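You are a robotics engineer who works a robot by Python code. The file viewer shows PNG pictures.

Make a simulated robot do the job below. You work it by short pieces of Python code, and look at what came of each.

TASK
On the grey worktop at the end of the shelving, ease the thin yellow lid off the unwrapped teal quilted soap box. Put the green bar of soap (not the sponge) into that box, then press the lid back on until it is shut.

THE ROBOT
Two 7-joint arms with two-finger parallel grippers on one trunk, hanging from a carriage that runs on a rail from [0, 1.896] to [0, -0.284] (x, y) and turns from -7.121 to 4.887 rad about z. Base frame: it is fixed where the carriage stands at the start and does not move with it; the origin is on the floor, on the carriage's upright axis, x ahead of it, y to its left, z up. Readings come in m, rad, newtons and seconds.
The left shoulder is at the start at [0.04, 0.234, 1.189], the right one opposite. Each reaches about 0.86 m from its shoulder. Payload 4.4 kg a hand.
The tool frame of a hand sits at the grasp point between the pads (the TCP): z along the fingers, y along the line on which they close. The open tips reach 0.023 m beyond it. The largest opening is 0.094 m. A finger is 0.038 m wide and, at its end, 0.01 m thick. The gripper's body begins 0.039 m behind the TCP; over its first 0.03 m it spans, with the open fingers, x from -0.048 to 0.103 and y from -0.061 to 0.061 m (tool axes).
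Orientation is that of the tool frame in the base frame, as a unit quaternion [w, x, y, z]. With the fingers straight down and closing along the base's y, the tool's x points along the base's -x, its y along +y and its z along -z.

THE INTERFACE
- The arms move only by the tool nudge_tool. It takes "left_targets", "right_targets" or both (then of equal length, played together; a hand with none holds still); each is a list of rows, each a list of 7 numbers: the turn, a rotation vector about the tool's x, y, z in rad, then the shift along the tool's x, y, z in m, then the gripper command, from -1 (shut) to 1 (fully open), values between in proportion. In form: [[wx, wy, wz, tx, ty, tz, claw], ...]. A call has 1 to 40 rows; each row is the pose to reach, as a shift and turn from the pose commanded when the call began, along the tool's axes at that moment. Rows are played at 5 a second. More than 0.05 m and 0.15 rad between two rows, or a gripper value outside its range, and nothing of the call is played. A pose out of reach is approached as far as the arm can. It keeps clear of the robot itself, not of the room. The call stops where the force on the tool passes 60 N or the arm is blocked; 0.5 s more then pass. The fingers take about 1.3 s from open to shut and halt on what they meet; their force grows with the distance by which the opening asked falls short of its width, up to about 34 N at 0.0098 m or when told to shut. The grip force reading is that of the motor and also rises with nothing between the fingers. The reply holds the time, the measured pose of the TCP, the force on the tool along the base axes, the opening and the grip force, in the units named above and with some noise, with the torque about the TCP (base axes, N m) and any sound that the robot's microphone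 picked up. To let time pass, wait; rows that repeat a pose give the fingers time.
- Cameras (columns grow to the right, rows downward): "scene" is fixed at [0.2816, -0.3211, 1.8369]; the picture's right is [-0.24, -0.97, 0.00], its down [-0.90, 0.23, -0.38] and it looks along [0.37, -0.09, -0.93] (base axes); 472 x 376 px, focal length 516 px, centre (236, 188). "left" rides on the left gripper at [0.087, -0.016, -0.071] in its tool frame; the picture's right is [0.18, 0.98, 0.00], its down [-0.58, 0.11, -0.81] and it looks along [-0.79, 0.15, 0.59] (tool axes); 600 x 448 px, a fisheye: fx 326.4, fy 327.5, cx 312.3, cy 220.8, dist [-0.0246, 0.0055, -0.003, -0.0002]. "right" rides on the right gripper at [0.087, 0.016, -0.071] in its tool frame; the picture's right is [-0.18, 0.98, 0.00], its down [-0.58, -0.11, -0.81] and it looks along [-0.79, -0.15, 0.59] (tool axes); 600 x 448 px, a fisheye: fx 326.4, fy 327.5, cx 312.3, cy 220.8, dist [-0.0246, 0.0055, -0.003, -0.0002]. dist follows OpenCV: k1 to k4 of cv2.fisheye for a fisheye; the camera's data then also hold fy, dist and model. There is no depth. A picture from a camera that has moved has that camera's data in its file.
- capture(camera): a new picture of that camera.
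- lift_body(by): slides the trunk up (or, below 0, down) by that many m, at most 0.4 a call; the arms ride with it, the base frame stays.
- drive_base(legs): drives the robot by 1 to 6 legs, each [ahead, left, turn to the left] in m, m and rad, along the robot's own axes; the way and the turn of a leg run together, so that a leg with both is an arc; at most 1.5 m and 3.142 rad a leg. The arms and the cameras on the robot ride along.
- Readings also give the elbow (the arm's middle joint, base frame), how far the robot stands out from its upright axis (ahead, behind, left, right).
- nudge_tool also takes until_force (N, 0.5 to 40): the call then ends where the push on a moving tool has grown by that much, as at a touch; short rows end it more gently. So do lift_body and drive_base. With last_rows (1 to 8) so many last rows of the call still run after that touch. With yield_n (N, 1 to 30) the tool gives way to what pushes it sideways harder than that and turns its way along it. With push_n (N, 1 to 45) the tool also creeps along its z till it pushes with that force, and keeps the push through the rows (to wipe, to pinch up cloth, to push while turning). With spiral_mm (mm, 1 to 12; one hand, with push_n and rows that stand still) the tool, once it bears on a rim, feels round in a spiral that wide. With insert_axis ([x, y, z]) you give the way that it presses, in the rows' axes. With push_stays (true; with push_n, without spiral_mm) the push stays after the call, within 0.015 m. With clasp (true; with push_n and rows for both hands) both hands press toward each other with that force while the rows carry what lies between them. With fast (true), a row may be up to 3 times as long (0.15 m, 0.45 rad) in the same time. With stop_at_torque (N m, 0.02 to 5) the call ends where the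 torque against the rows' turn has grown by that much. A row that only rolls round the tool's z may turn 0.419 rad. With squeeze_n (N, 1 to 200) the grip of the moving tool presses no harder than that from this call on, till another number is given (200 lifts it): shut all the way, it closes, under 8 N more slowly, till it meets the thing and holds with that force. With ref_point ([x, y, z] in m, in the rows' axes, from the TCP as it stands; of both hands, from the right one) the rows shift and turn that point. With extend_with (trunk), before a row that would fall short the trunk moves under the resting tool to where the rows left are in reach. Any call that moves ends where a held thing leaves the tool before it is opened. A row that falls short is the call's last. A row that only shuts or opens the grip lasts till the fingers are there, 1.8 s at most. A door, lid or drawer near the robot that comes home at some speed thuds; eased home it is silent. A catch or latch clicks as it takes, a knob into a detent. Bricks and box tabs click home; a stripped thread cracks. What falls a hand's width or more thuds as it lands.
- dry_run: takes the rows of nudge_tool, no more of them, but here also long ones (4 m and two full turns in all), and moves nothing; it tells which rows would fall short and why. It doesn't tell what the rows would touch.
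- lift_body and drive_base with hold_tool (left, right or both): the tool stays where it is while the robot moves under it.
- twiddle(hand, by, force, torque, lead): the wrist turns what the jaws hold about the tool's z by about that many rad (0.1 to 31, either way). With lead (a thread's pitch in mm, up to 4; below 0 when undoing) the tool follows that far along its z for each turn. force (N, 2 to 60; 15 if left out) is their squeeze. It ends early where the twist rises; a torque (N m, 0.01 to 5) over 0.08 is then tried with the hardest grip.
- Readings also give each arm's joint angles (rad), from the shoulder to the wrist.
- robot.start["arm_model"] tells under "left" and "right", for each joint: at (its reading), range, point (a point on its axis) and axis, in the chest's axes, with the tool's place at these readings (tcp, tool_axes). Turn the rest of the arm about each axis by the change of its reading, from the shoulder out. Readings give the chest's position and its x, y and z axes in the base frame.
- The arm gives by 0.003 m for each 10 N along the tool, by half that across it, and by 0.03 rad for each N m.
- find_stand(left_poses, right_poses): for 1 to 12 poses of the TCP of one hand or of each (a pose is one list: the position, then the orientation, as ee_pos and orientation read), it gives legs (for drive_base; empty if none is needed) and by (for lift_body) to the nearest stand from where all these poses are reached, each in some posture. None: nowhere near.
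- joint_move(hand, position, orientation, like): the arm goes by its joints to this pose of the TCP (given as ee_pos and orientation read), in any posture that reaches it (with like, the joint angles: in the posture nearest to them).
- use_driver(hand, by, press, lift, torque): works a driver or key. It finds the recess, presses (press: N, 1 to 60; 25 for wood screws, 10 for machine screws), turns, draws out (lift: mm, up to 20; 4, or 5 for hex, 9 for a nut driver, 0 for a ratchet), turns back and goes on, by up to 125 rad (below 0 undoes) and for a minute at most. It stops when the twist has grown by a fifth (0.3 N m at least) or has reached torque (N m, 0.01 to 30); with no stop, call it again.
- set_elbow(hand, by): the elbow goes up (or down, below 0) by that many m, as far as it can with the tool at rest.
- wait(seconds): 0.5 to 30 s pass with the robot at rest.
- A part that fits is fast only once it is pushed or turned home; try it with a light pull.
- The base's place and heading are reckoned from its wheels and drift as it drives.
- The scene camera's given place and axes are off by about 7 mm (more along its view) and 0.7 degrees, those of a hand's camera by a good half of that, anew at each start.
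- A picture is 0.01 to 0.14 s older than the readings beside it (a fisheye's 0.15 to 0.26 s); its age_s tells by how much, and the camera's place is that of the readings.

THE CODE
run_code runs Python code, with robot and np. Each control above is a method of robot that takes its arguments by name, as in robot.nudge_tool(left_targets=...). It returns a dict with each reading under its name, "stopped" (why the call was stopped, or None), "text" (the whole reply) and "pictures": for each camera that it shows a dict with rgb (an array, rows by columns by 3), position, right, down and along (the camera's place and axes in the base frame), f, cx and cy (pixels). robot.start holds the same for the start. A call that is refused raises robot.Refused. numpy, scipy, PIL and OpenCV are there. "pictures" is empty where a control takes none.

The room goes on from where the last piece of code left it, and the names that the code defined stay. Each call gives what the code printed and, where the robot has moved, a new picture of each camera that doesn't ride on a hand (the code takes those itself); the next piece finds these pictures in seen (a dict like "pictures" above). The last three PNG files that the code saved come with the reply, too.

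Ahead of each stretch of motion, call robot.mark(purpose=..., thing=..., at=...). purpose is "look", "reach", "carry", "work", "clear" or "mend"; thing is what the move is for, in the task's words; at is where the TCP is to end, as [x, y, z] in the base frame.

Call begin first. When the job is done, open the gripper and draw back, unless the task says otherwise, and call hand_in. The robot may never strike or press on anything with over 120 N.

Request:
begin()

```text
The code runs in /workdir/runs/start0.
time_s: 0.0
left_ee_pos: [0.441, -0.0828, 1.1193]
left_orientation: [-0.001, 0.0, 1.0, 0.0]
left_force: [0.3, 0.4, -1.5]
left_torque: [0.01, 0.04, 0.02]
left_gripper_width: 0.0938
left_grip_force: 0.1
left_joint angles: [1.424, 0.021, -1.136, 1.662, 1.452, -2.011, 1.581]
left_elbow: [0.4137, 0.2136, 1.1468]
right_ee_pos: [0.3549, -0.5351, 1.1429]
right_orientation: [0.001, -0.001, 1.0, -0.001]
right_force: [-0.2, -0.2, -0.6]
right_torque: [0.02, 0.02, 0.01]
right_gripper_width: 0.0939
right_grip_force: 0.1
right_joint angles: [-0.04, 1.475, 0.469, 1.937, 1.635, -2.005, 0.354]
right_elbow: [0.0665, -0.6101, 1.1676]
trunk travel left (down, up): [-0.326, 0.444]
robot x, y, heading: [0.0015, -0.0019, 0.003]
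stands out: [0.499, 0.094, 0.303, 0.676]
chest position: [-0.0006, -0.0006, 1.1898]
chest axes: [[1.0, 0.0, 0.0], [0.0, 1.0, 0.0], [0.0, 0.0, 1.0]]
at 0 s; pictures: scene
```

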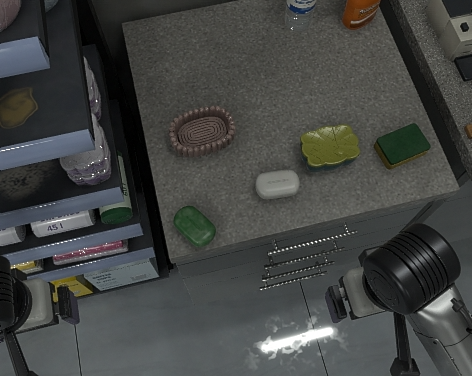

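```python
import numpy as np, cv2
from PIL import Image
print(robot.start.keys())
s=robot.start['pictures']['scene']
print({k:v for k,v in s.items() if k!='rgb'})
Image.fromarray(s['rgb']).resize((1416,1128),Image.LANCZOS).save('s0.png')
for c in ['left','right']:
    r=robot.capture(camera=c)
    p=r['pictures'][c]
    print({k:v for k,v in p.items() if k!='rgb'})
    Image.fromarray(p['rgb']).resize((1200,896),Image.LANCZOS).save(c+'0.png')
print(robot.start['arm_model'])
```

```text
dict_keys(['stopped', 'text', 'time_s', 'left_ee_pos', 'left_orientation', 'left_force', 'left_torque', 'left_gripper_width', 'left_grip_force', 'left_joint angles', 'left_elbow', 'right_ee_pos', 'right_orientation', 'right_force', 'right_torque', 'right_gripper_width', 'right_grip_force', 'right_joint angles', 'right_elbow', 'trunk travel left (down, up)', 'robot x, y, heading', 'stands out', 'chest position', 'chest axes', 'pictures', 'arm_model'])
{'position': array([ 0.2816, -0.3211,  1.8369]), 'right': array([-0.2448, -0.9696,  0.    ]), 'down': array([-0.8978,  0.2267, -0.3776]), 'along': array([ 0.3661, -0.0925, -0.926 ]), 'f': 516.5, 'cx': 236.0, 'cy': 188.0, 'age_s': 0.077}
{'position': array([ 0.3541, -0.0988,  1.1906]), 'right': array([-0.1841,  0.9829,  0.0017]), 'down': array([0.5822, 0.1076, 0.8059]), 'along': array([ 0.7919,  0.1494, -0.592 ]), 'f': 326.4, 'cx': 312.3, 'cy': 220.8, 'fy': 327.5, 'dist': array([-0.0246,  0.0055, -0.003 , -0.0002]), 'model': 'fisheye', 'age_s': 0.251}
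{'position': array([ 0.2662, -0.5201,  1.215 ]), 'right': array([ 0.182 ,  0.9833, -0.0015]), 'down': array([ 0.5817, -0.1064,  0.8064]), 'along': array([ 0.7928, -0.1475, -0.5913]), 'f': 326.4, 'cx': 312.3, 'cy': 220.8, 'fy': 327.5, 'dist': array([-0.0246,  0.0055, -0.003 , -0.0002]), 'model': 'fisheye', 'age_s': 0.196}
{'left': {'at': [1.42489, 0.02164, -1.13621, 1.66086, 1.45159, -2.0101, 1.58057], 'range': [[-1.15192, 2.96706], [-0.40143, 2.56563], [-2.56563, 2.56563], [0.03491, 2.51327], [-2.86234, 2.86234], [-2.00713, 2.00713], [-3.00197, 3.00197]], 'point': [[0.04, 0.1614, 0.0], [0.04, 0.2344, 0.0], [0.1511, 0.2368, -0.0163], [0.413, 0.2141, -0.0415], [0.4431, 0.1179, -0.0005], [0.4411, -0.0824, 0.0936], [0.4411, -0.0824, 0.0386]], 'axis': [[0.0, -1.0, 0.0], [0.1453, 0.0, 0.9894], [-0.9892, -0.0216, 0.1453], [-0.1228, -0.421, -0.8987], [0.0088, 0.9051, -0.4251], [-1.0, 0.0096, -0.0002], [-0.0002, -0.0002, 1.0]], 'slides': [False, False, False, False, False, False, False], 'tcp': [0.4412, -0.0824, -0.0684], 'tool_axes': [[-1.0, -0.0002, -0.0002], [-0.0002, 1.0, 0.0002], [0.0002, 0.0002, -1.0]]}, 'right': {'at': [-0.03997, 1.47533, 0.46932, 1.93697, 1.63537, -2.00556, 0.35448], 'range': [[-1.15192, 2.96706], [-0.40143, 2.56563], [-2.56563, 2.56563], [0.03491, 2.51327], [-2.86234, 2.86234], [-2.00713, 2.00713], [-3.00197, 3.00197]], 'point': [[0.04, -0.1614, 0.0], [0.04, -0.2343, 0.0], [0.0396, -0.3462, -0.0107], [0.067, -0.6085, -0.0227], [0.1656, -0.6051, 0.023], [0.3538, -0.5351, 0.1162], [0.3538, -0.5352, 0.0612]], 'axis': [[0.0, -1.0, 0.0], [-0.9992, 0.0, 0.0399], [-0.0038, -0.9955, -0.0952], [-0.4165, -0.0849, 0.9052], [0.8502, 0.3162, 0.4209], [0.3481, -0.9374, 0.001], [0.0, -0.0011, -1.0]], 'slides': [False, False, False, False, False, False, False], 'tcp': [0.3538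, -0.5353, -0.0458], 'tool_axes': [[-1.0, -0.001, 0.0], [-0.001, 1.0, -0.0011], [0.0, -0.0011, -1.0]]}}
at 0 s; pictures: s0.png, left0.png, right0.png
```

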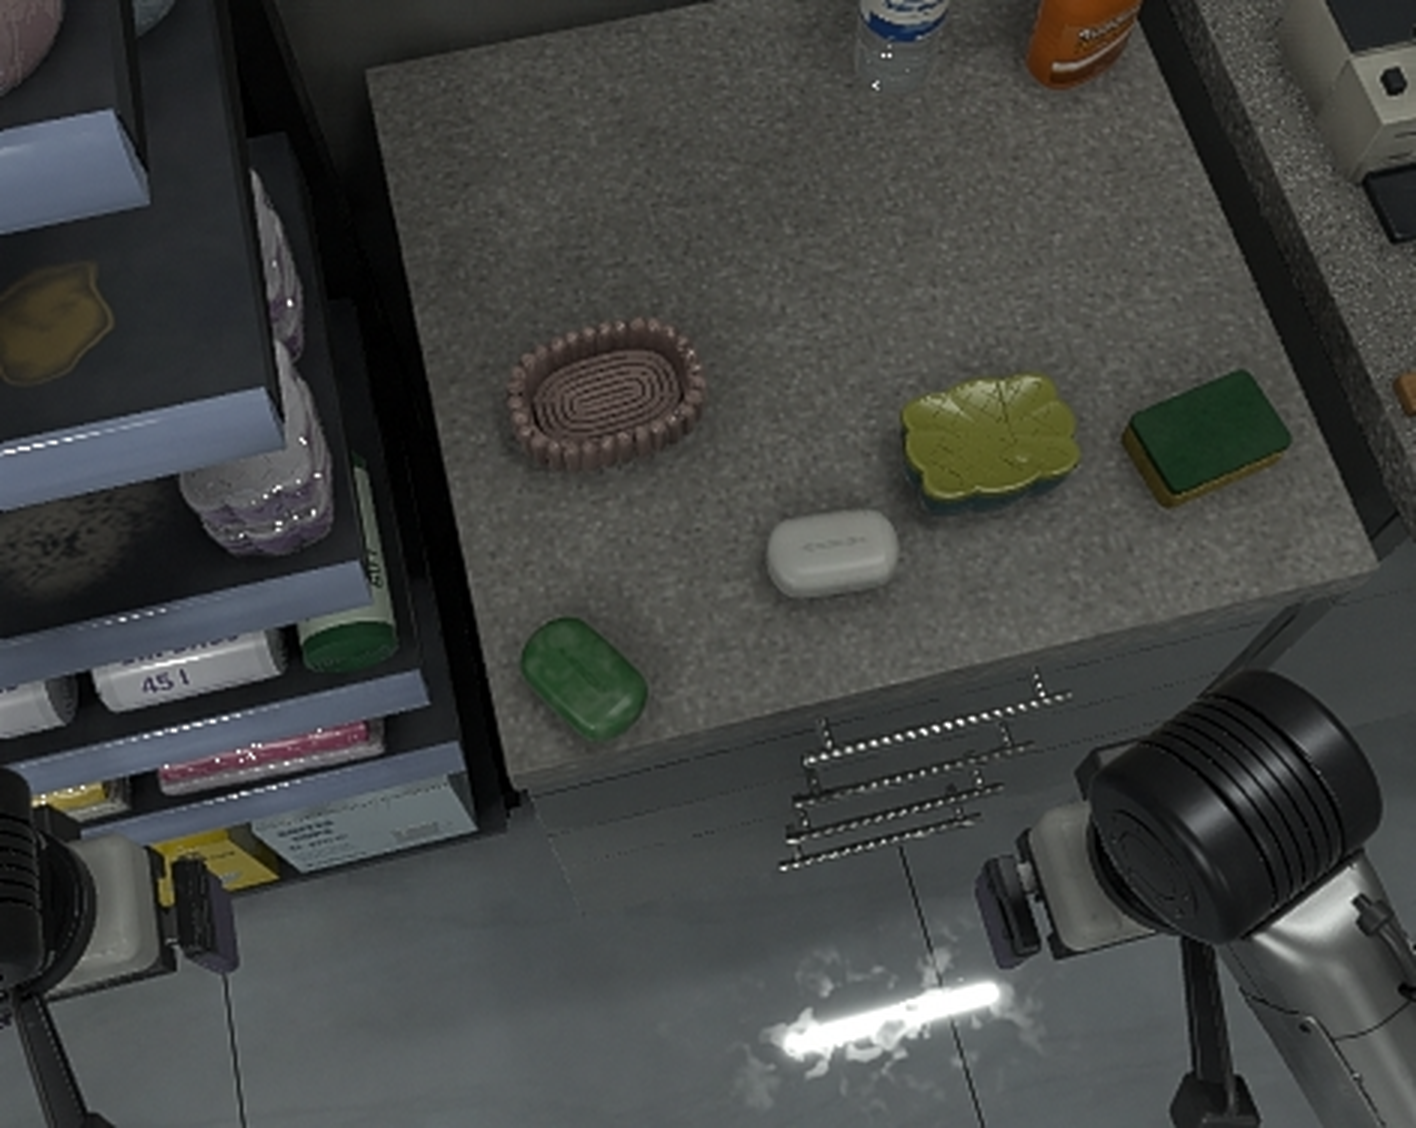

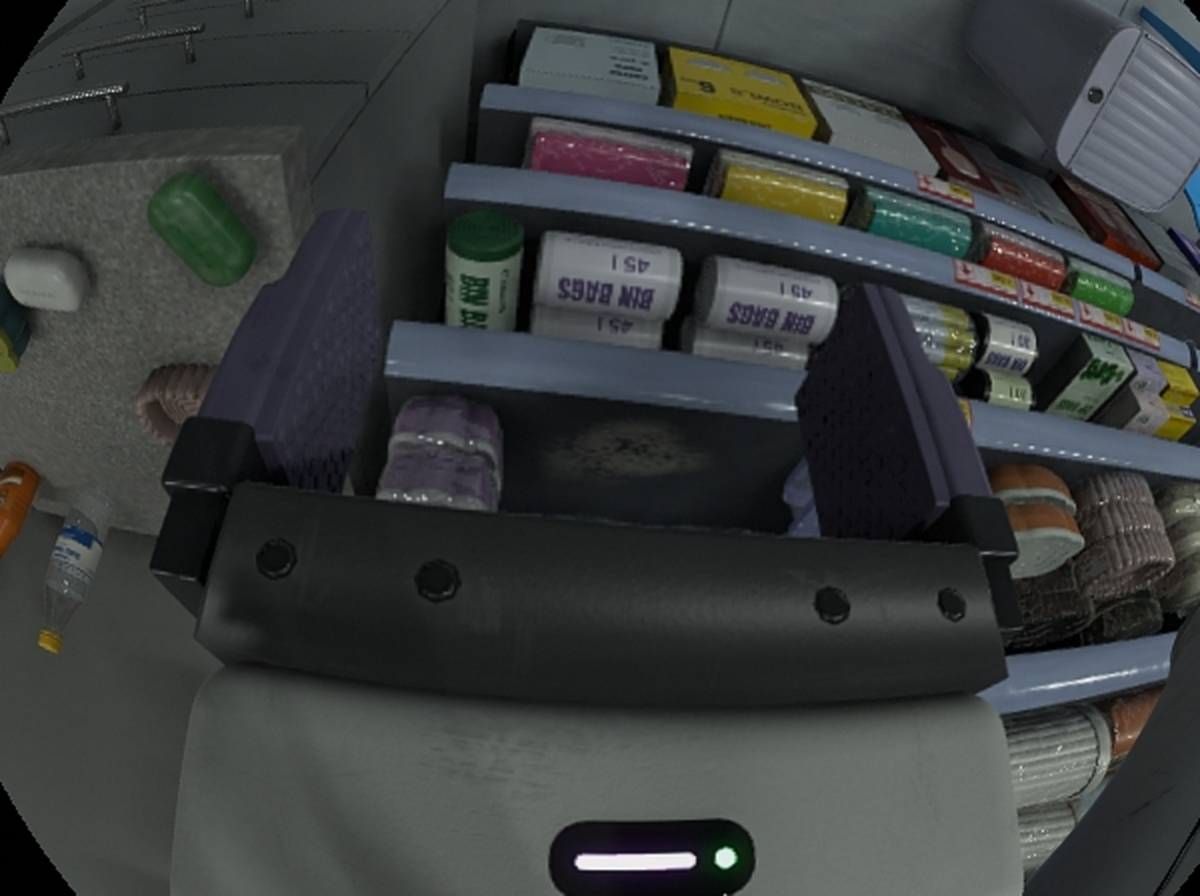

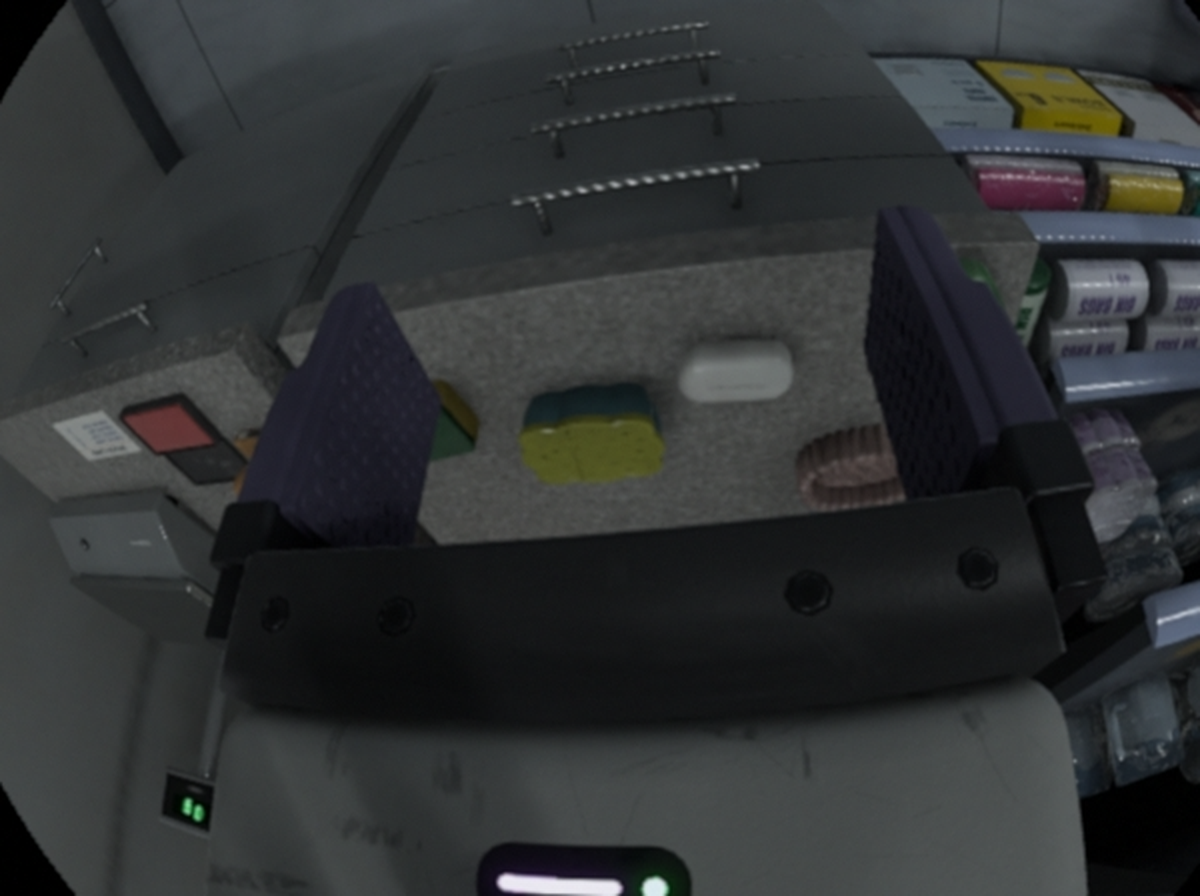

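```python
from scipy.spatial.transform import Rotation as R
def cap(c,n=6):
    ps=[robot.capture(camera=c)['pictures'][c] for _ in range(n)]
    p=dict(ps[-1]); p['rgb']=np.mean([q['rgb'].astype(float) for q in ps],0)
    for k in ['position','right','down','along']:
        p[k]=np.mean([q[k] for q in ps],0)
    return p
def ray(p,u,v):
    if p.get('model')=='fisheye':
        K=np.array([[p['f'],0,p['cx']],[0,p['fy'],p['cy']],[0,0,1.]])
        x,y=cv2.fisheye.undistortPoints(np.array([[[u,v]]],float),K,np.array(p['dist'],float))[0,0]
    else:
        x=(u-p['cx'])/p['f'];y=(v-p['cy'])/p['f']
    d=x*p['right']+y*p['down']+p['along']
    return np.array(p['position']),d/np.linalg.norm(d)
def proj(p,P):
    P=np.atleast_2d(P)-p['position']
    X=np.stack([P@p['right'],P@p['down'],P@p['along']],1)
    if p.get('model')=='fisheye':
        r=np.hypot(X[:,0],X[:,1]);th=np.arctan2(r,X[:,2]);k=p['dist']
        td=th*(1+k[0]*th**2+k[1]*th**4+k[2]*th**6+k[3]*th**8)
        return np.stack([p['cx']+p['f']*td*X[:,0]/r,p['cy']+p['fy']*td*X[:,1]/r],1)
    return np.stack([p['cx']+p['f']*X[:,0]/X[:,2],p['cy']+p['f']*X[:,1]/X[:,2]],1)
def onz(p,u,v,z):
    o,d=ray(p,u,v);return o+d*(z-o[2])/d[2]
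def tri(obs):
    A=np.zeros((3,3));b=np.zeros(3);rs=[ray(*o) for o in obs]
    for o,d in rs:
        M=np.eye(3)-np.outer(d,d);A+=M;b+=M@o
    P=np.linalg.solve(A,b)
    return P,[np.linalg.norm(np.cross(P-o,d)) for o,d in rs]
def crop(p,box,sc,name,gain=1.5,gamma=1.0,grid=10,pts=None):
    x0,y0,x1,y1=box
    im=np.clip((p['rgb']/255.*gain),0,1)**gamma*255
    im=im.astype(np.uint8)[y0:y1,x0:x1]
    im=cv2.resize(im,None,fx=sc,fy=sc,interpolation=cv2.INTER_CUBIC)
    im=np.ascontiguousarray(im)
    if grid:
        for x in range((x0//grid+1)*grid,x1,grid):
            X=int((x-x0+.5)*sc);cv2.line(im,(X,0),(X,8),(255,255,0),1);cv2.putText(im,str(x),(X-12,20),0,.38,(255,255,0),1)
        for y in range((y0//grid+1)*grid,y1,grid):
            Y=int((y-y0+.5)*sc);cv2.line(im,(0,Y),(8,Y),(255,255,0),1);cv2.putText(im,str(y),(10,Y+4),0,.38,(255,255,0),1)
    if pts is not None:
        for P,col in pts:
            for u,v in proj(p,P):
                cv2.circle(im,(int((u-x0+.5)*sc),int((v-y0+.5)*sc)),1,col,-1)
    Image.fromarray(im).save(name)
    return im
S0=cap('scene',10);L0=cap('left',8);R0=cap('right',8)
crop(S0,(240,105,445,215),7,'a.png')
crop(R0,(200,150,420,270),6,'b.png',gain=1.9)
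crop(L0,(0,50,180,230),6,'c.png')
```

```text
at 0 s; pictures: a.png, b.png, c.png
```

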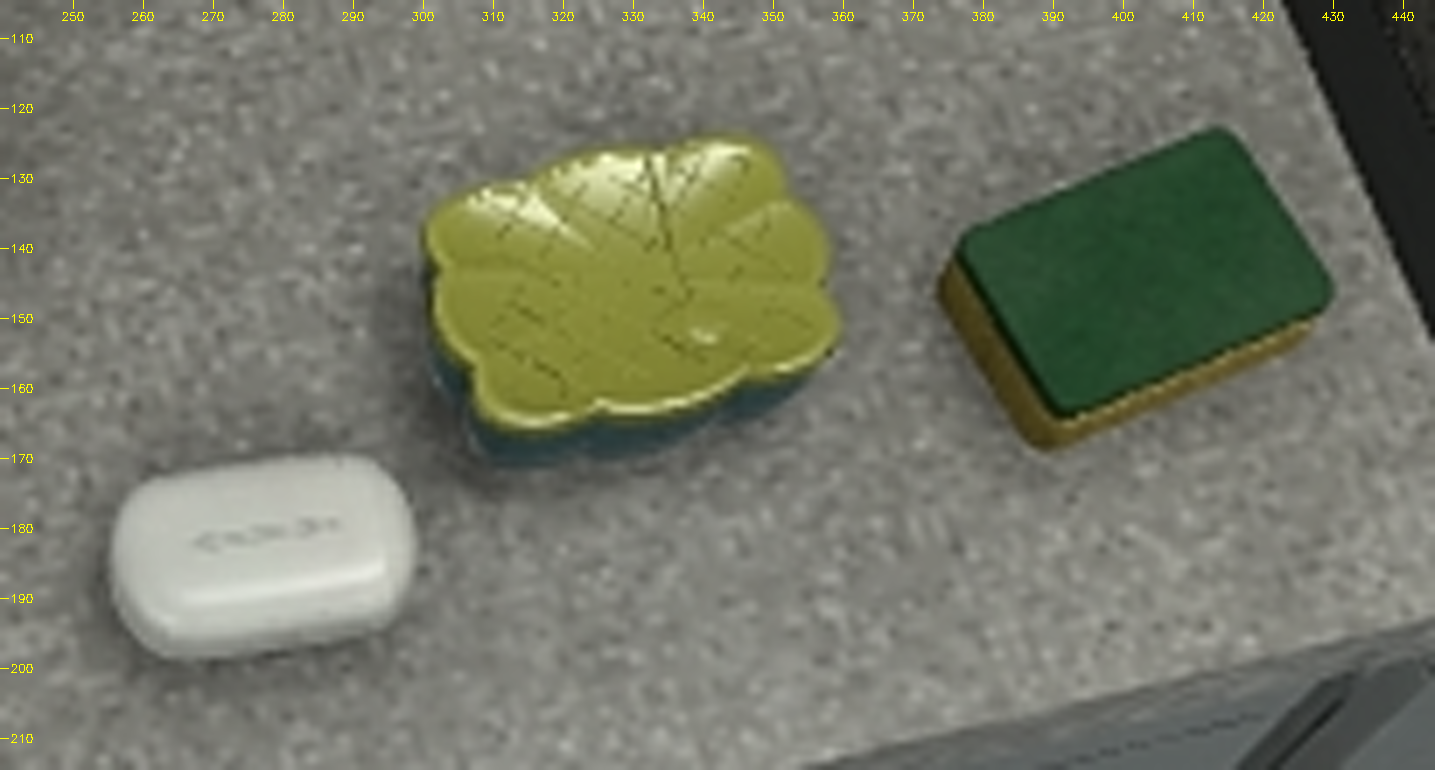

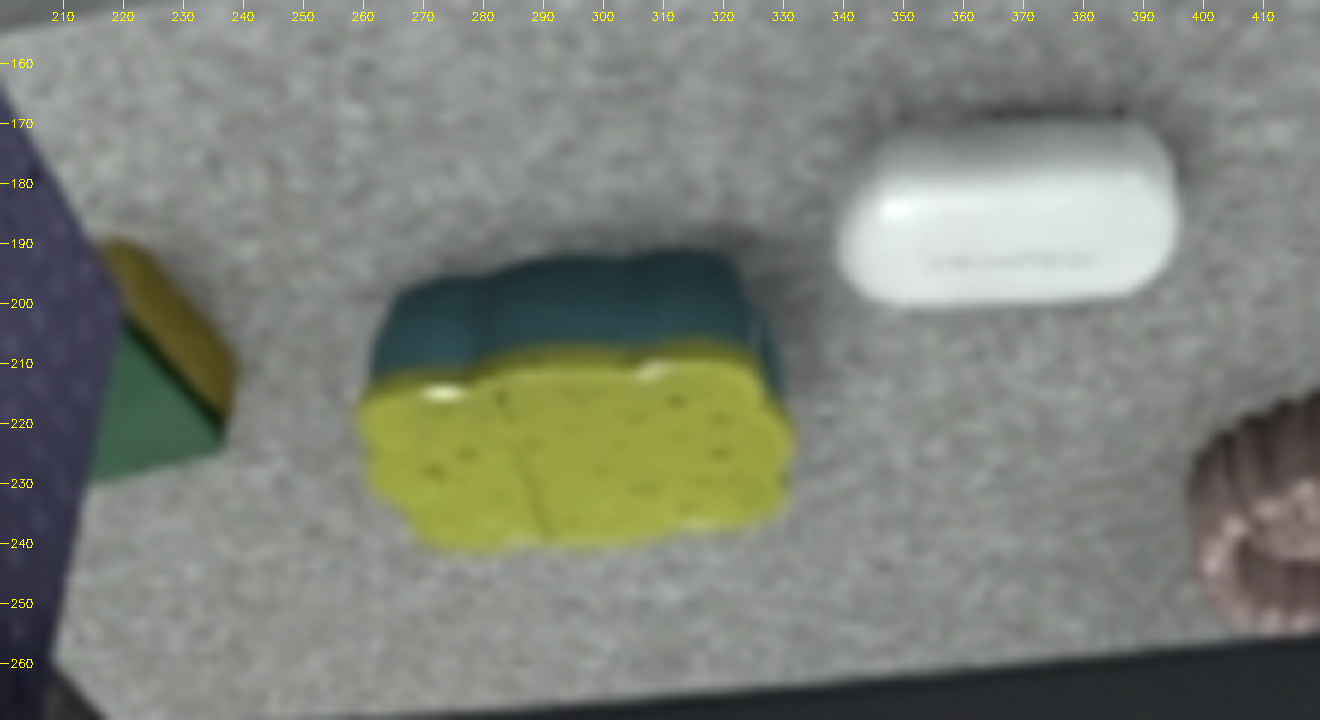

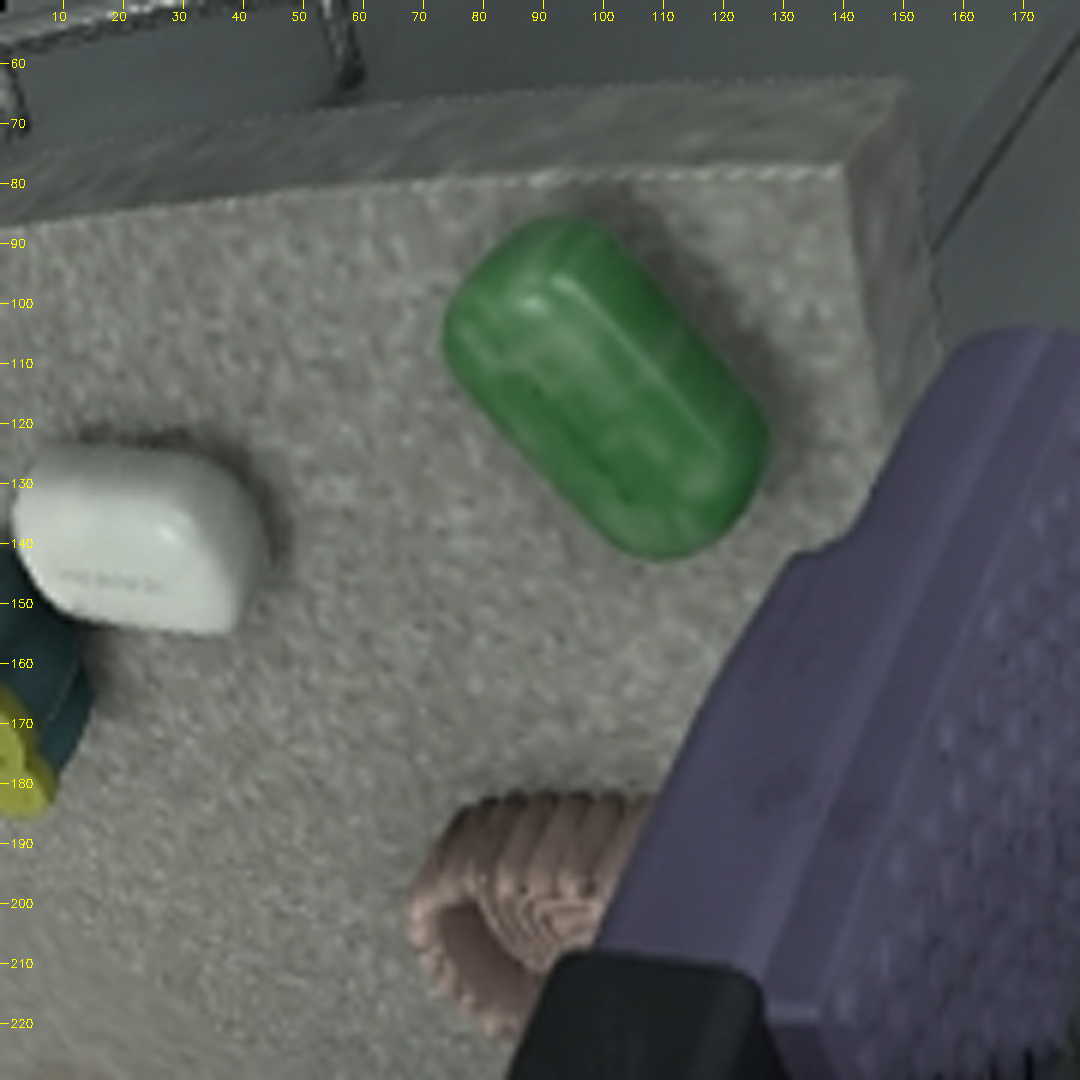

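```python
print('table corner FL',tri([(S0,170.3,259),(L0,140,77.5),(R0,518.5,120)]))
print('table corner FR',tri([(S0,459,187),(R0,139,170.5)]))
print('white text',tri([(S0,277.7,180.7),(L0,18,146.5),(R0,368.5,193)]))
print('lid ctr',tri([(S0,329.5,144.5),(R0,296,226)]))
print('crack far end',tri([(S0,332.7,127),(R0,291.5,239)]))
print('sponge corner',tri([(S0,376.5,139),(R0,236.5,223)]))
print('green',tri([(S0,194.5,226),(L0,100.5,114)]))
crop(S0,(155,190,245,280),10,'a.png')
crop(R0,(440,90,560,190),8,'b.png',gain=1.9)
```

```text
table corner FL (array([ 0.54733615, -0.26439825,  0.86720677]), [np.float64(0.007272962369432975), np.float64(0.005141958686844325), np.float64(0.003215511604626504)])
table corner FR (array([ 0.55700914, -0.86925396,  0.85412521]), [np.float64(0.00546236824103885), np.float64(0.005462368241039056)])
white text (array([ 0.64068236, -0.50281035,  0.8990507 ]), [np.float64(0.007850589055516355), np.float64(0.005569912594999556), np.float64(0.0030404987422135606)])
lid ctr (array([ 0.69896818, -0.62551294,  0.89849329]), [np.float64(0.002954733973878468), np.float64(0.002954733973878166)])
crack far end (array([ 0.7350685 , -0.64292093,  0.89968501]), [np.float64(0.0018674424600875856), np.float64(0.0018674424600874514)])
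sponge corner (array([ 0.69334201, -0.73103905,  0.88275606]), [np.float64(0.004803791854323789), np.float64(0.004803791854323394)])
green (array([ 0.59262033, -0.32252642,  0.88881678]), [np.float64(0.007321745928459384), np.float64(0.0073217459284594544)])
at 0 s; pictures: a.png, b.png
```

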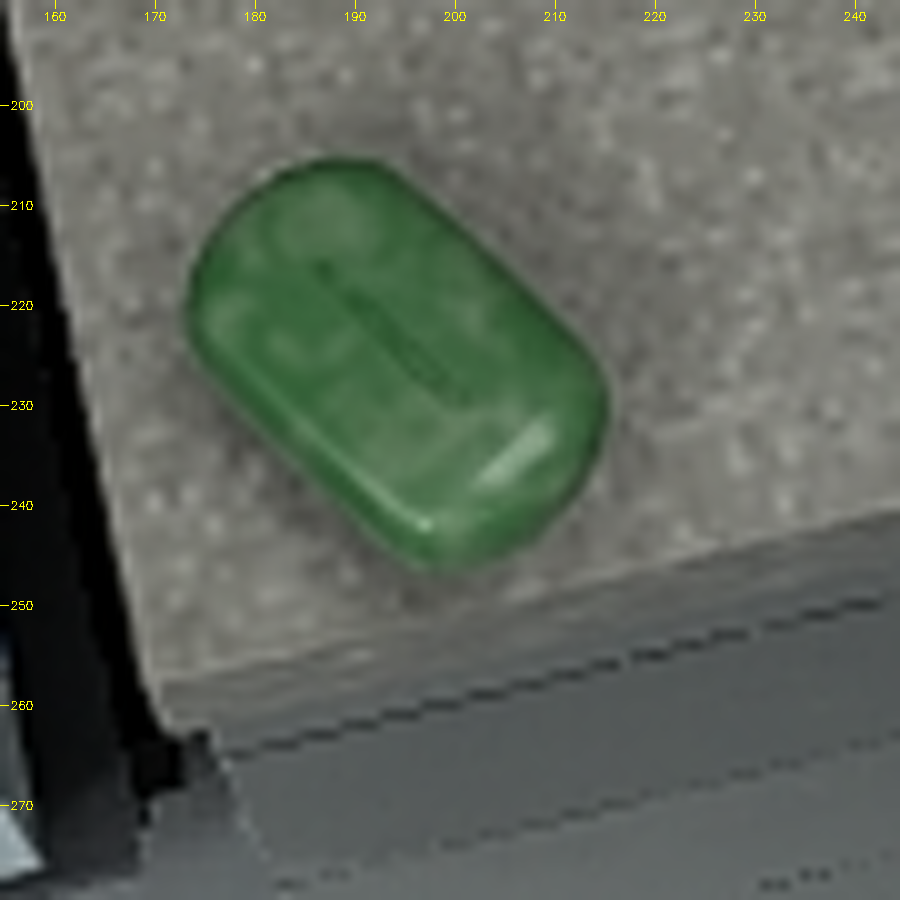

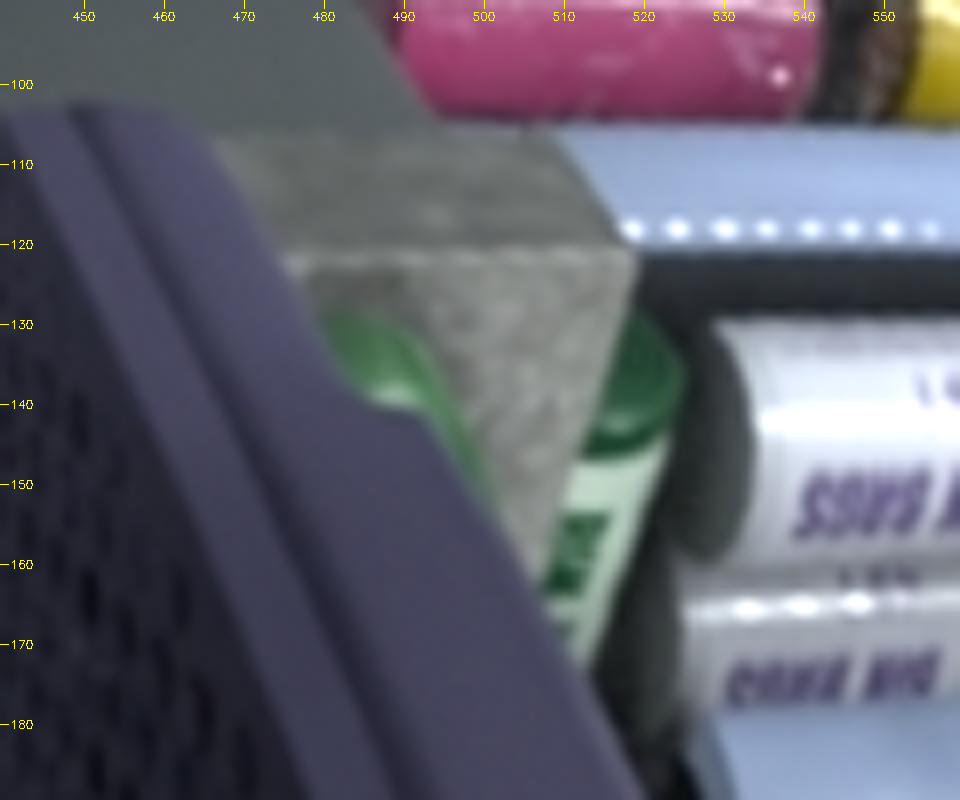

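```python
np.set_printoptions(precision=4,suppress=True,linewidth=160)
def topview(p,z,xr,yr,res=0.0005,gain=1.6,step=0.02):
    xs=np.arange(xr[1],xr[0],-res);ys=np.arange(yr[1],yr[0],-res)
    X,Y=np.meshgrid(xs,ys,indexing='ij')
    uv=proj(p,np.stack([X.ravel(),Y.ravel(),np.full(X.size,z)],1)).reshape(X.shape+(2,)).astype(np.float32)
    im=cv2.remap(np.clip(p['rgb']*gain,0,255).astype(np.uint8),uv[...,0],uv[...,1],cv2.INTER_CUBIC)
    for x in np.arange(np.ceil(xr[0]/step)*step,xr[1],step):
        r=int((xr[1]-x)/res);cv2.line(im,(0,r),(8,r),(255,255,0),1);cv2.putText(im,'%.2f'%x,(10,r+4),0,.38,(255,255,0),1)
        for y in np.arange(np.ceil(yr[0]/step)*step,yr[1],step):
            cv2.circle(im,(int((yr[1]-y)/res),r),1,(255,0,0),-1)
    for y in np.arange(np.ceil(yr[0]/step)*step,yr[1],step):
        c=int((yr[1]-y)/res);cv2.line(im,(c,0),(c,8),(255,255,0),1);cv2.putText(im,'%.2f'%y,(c-18,20),0,.35,(255,255,0),1)
    return im
Image.fromarray(topview(S0,0.87,(0.45,1.1),(-1.0,-0.1),0.0007,step=0.05)).save('a.png')
Image.fromarray(np.hstack([topview(S0,0.898,(0.62,0.78),(-0.72,-0.54),0.00025),topview(R0,0.898,(0.62,0.78),(-0.72,-0.54),0.00025)])).save('b.png')
Image.fromarray(np.hstack([topview(S0,0.878,(0.52,0.68),(-0.41,-0.23),0.00025),topview(L0,0.878,(0.52,0.68),(-0.41,-0.23),0.00025)])).save('c.png')
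```

```text
at 0 s; pictures: a.png, b.png, c.png
```

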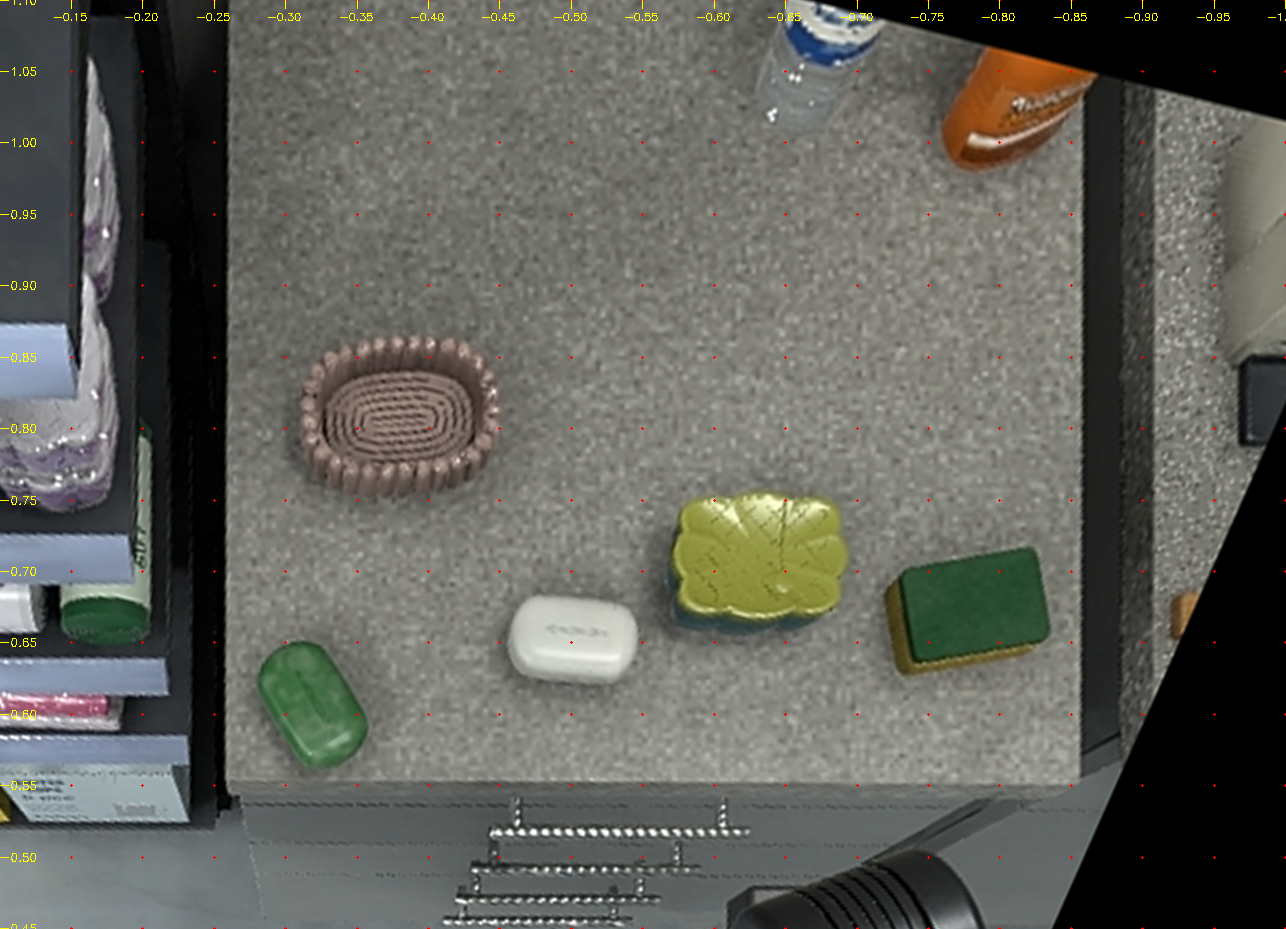

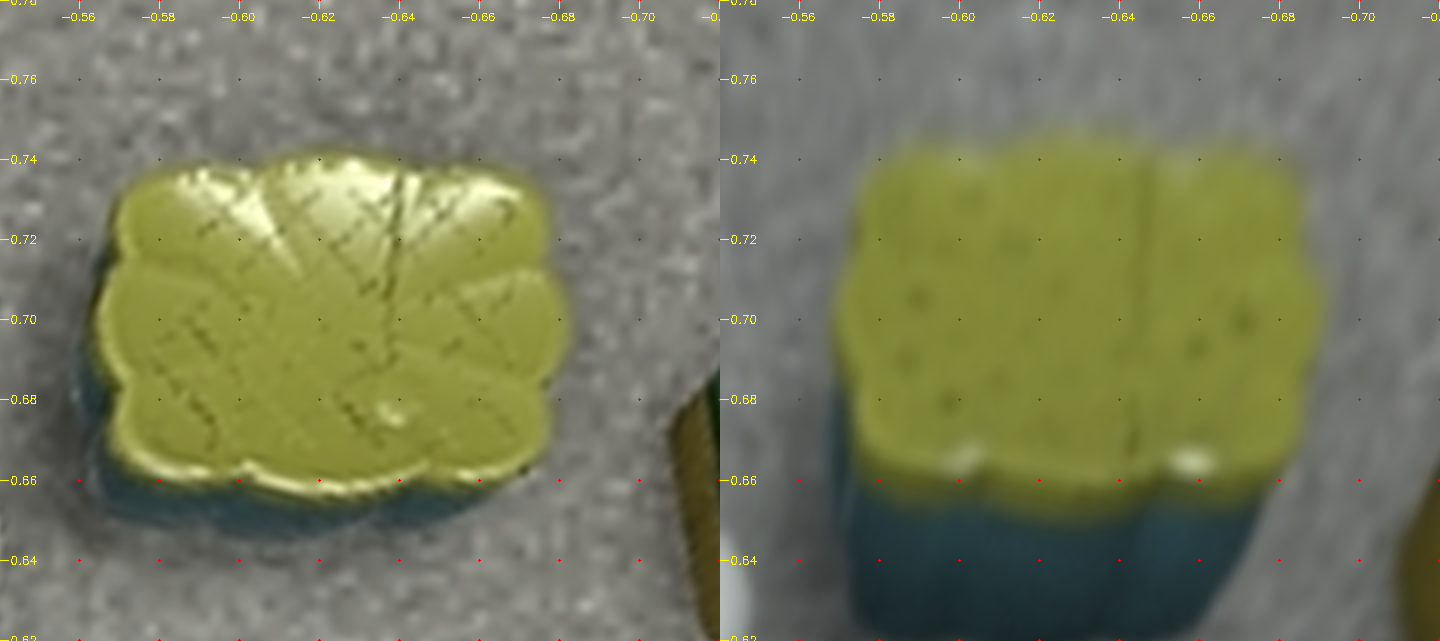

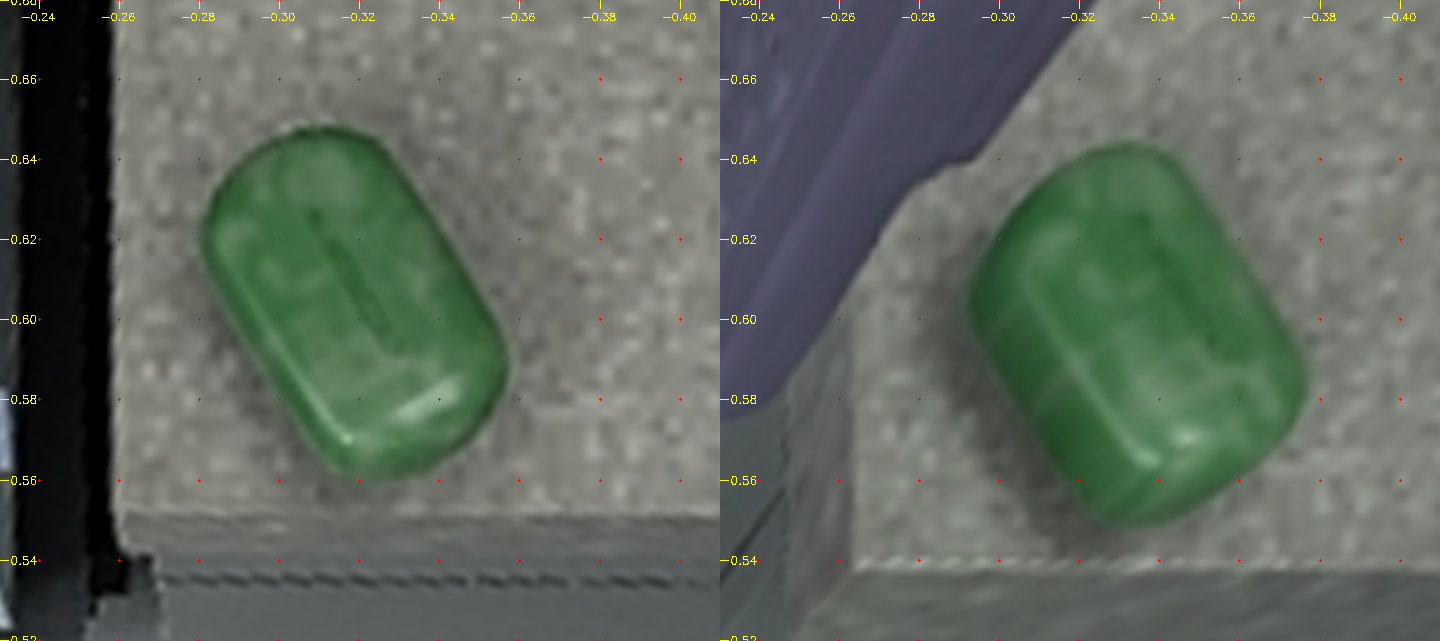

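```python
def q2R(q): return R.from_quat([q[1],q[2],q[3],q[0]]).as_matrix()
def R2q(M):
    x,y,z,w=R.from_matrix(M).as_quat();return [w,x,y,z]
st=robot.start
Rr=q2R(st['right_orientation']);pr=np.array(st['right_ee_pos'])
def tool_plane(p,Rm,pos,u,v,ax,val):
    o,d=ray(p,u,v);o=Rm.T@(o-pos);d=Rm.T@d
    return o+d*(val-o[ax])/d[ax]
print(Rr.T@(R0['position']-pr))
for u,v in [(375,285),(440,400),(415,540),(280,510),(330,545),(320,400)]:
    print((u,v),tool_plane(R0,Rr,pr,u/2,v/2,1,-0.047))
for u,v in [(880,212),(866,350),(905,495),(980,450),(930,330)]:
    print((u,v),tool_plane(R0,Rr,pr,u/2,v/2,1,0.047))
crop(R0,(90,120,260,340),5,'a.png',gain=3)
crop(R0,(410,80,570,330),4,'b.png',gain=3)
crop(S0,(315,215,472,376),7,'c.png',gain=2)
# box near face heights
for v in [211,207.5,192]:
    o,d=ray(R0,295,v)
    for x in [0.658,0.662,0.666]: print(v,x,o+d*(x-o[0])/d[0])
```

```text
[ 0.0885  0.015  -0.0723]
(375, 285) [ 0.0219 -0.047   0.0222]
(440, 400) [-0.013  -0.047   0.0214]
(415, 540) [-0.0142 -0.047  -0.0139]
(280, 510) [ 0.0257 -0.047  -0.0305]
(330, 545) [ 0.0121 -0.047  -0.029 ]
(320, 400) [ 0.0247 -0.047  -0.0093]
(880, 212) [0.0247 0.047  0.0176]
(866, 350) [-0.0094  0.047   0.0175]
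(905, 495) [-0.0115  0.047  -0.0159]
(980, 450) [ 0.0239  0.047  -0.0311]
(930, 330) [ 0.0229  0.047  -0.0094]
211 0.658 [ 0.658  -0.6206  0.9001]
211 0.662 [ 0.662  -0.6217  0.8969]
211 0.666 [ 0.666  -0.6227  0.8937]
207.5 0.658 [ 0.658  -0.6209  0.8931]
207.5 0.662 [ 0.662  -0.6219  0.8898]
207.5 0.666 [ 0.666  -0.6229  0.8865]
192 0.658 [ 0.658  -0.6221  0.8603]
192 0.662 [ 0.662  -0.6231  0.8567]
192 0.666 [ 0.666  -0.6241  0.8531]
at 0 s; pictures: a.png, b.png, c.png
```

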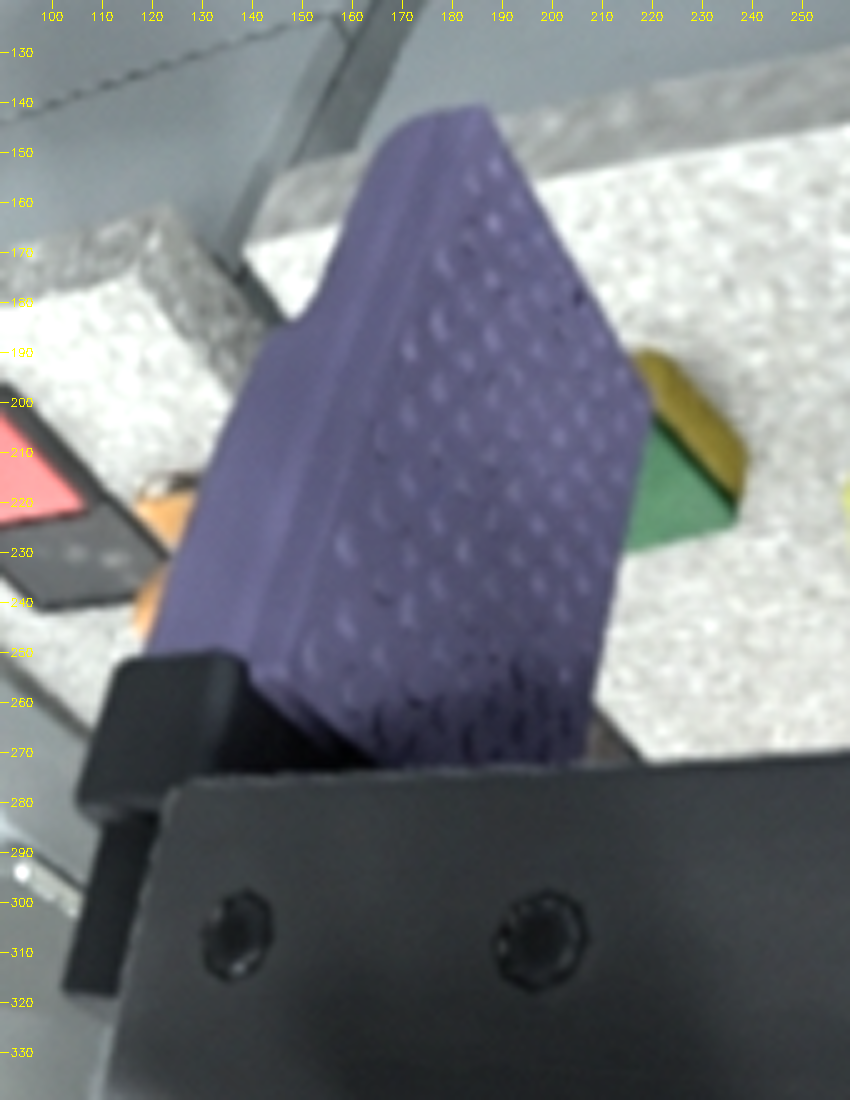

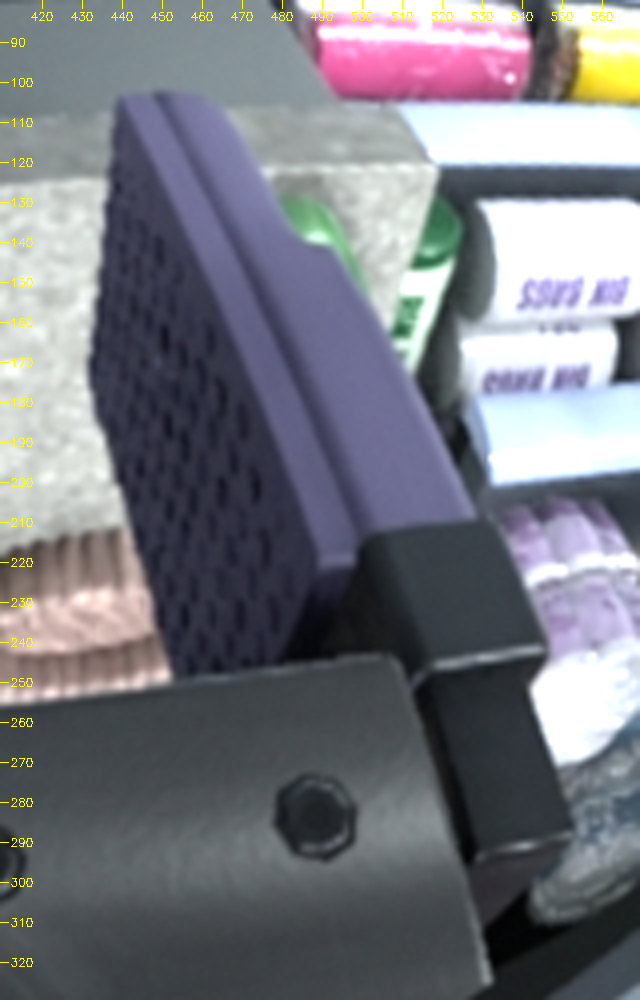

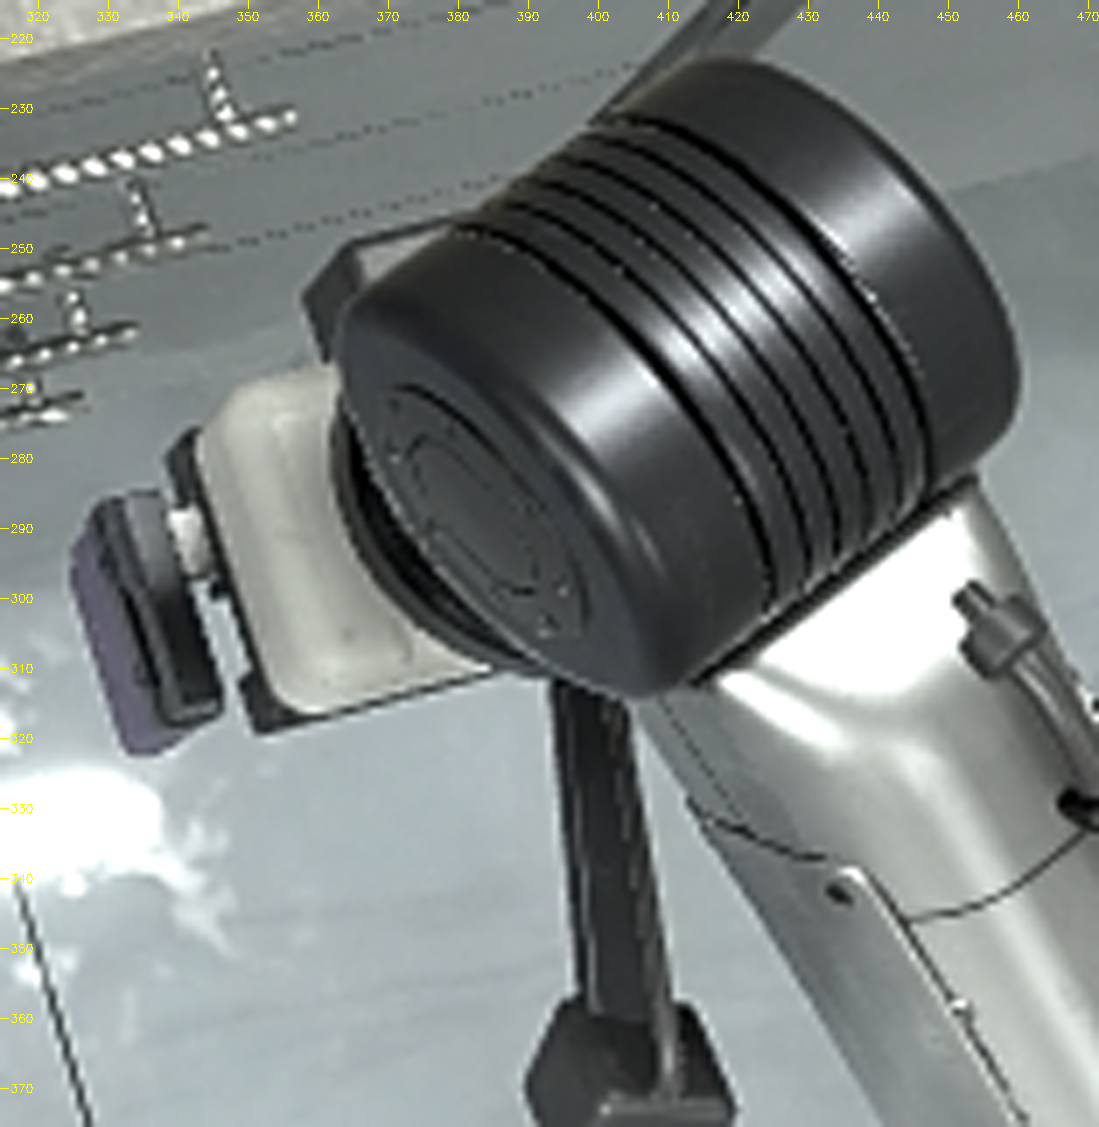

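```python
def Rdown(ang):  # tool z down, tool x at base angle ang
    x=np.array([np.cos(ang),np.sin(ang),0]);z=np.array([0,0,-1.]);return np.stack([x,np.cross(z,x),z],1)
Rb=Rdown(-np.pi/2);Rs=Rdown(np.radians(-150))
poses=[[0.70,-0.625,0.915]+R2q(Rb),[0.70,-0.625,1.0]+R2q(Rb),[0.6,-0.32,0.89]+R2q(Rs),[0.6,-0.32,1.0]+R2q(Rs)]
print(robot.find_stand(right_poses=[[float(v) for v in p] for p in poses])['text'])
print('wall',onz(R0,90,82,0.0),onz(R0,55,2,0.0))
print('counter2',onz(R0,121,171,0.9),onz(R0,2,208,0.9))
```

```text
legs: [[0.0, -0.2806, 0.0], [0.0, 0.0, 0.524]]
by: 0.0
wall [ 0.6203 -1.6547  0.    ] [ 0.1652 -1.6102  0.    ]
counter2 [ 0.5103 -0.8622  0.9   ] [ 0.5089 -1.3009  0.9   ]
at 0 s; pictures: scene
```

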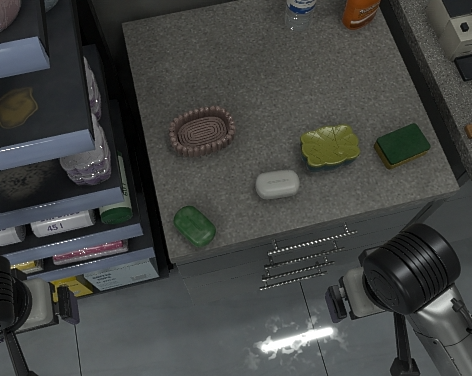

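```python
robot.mark(purpose="reach",thing="yellow lid of the teal soap box",at=[0.517,-0.662,1.143])
r=robot.drive_base(legs=[[-0.049,-0.276,0.35]])
print(r['text'])
last=r
R1=cap('right',6);L1=cap('left',6);S1=cap('scene',6)
crop(R1,(0,0,600,448),2,'a.png',gain=1.7,grid=50)
crop(L1,(0,0,600,448),2,'b.png',gain=1.5,grid=50)
```

```text
time_s: 2.3
left_ee_pos: [0.4432, -0.2056, 1.1212]
left_orientation: [-0.001, -0.175, 0.985, 0.0]
left_force: [0.3, -0.5, -0.5]
left_torque: [0.0, 0.03, 0.01]
left_gripper_width: 0.0938
left_grip_force: 0.0
left_joint angles: [1.424, 0.021, -1.136, 1.662, 1.452, -2.011, 1.581]
left_elbow: [0.3145, 0.0625, 1.1468]
right_ee_pos: [0.5163, -0.6625, 1.1441]
right_orientation: [0.0, -0.175, 0.985, 0.0]
right_force: [0.1, -0.1, -0.1]
right_torque: [0.01, 0.01, -0.02]
right_gripper_width: 0.0939
right_grip_force: 0.1
right_joint angles: [-0.04, 1.475, 0.469, 1.937, 1.635, -2.005, 0.354]
right_elbow: [0.2703, -0.8264, 1.1652]
trunk travel left (down, up): [-0.326, 0.444]
robot x, y, heading: [-0.0008, -0.2801, 0.348]
stands out: [0.5, 0.094, 0.303, 0.676]
chest position: [0.0008, -0.2799, 1.1893]
chest axes: [[0.9391, 0.3438, 0.0001], [-0.3438, 0.9391, -0.0004], [-0.0002, 0.0003, 1.0]]
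at 2 s; pictures: scene, a.png, b.png
```

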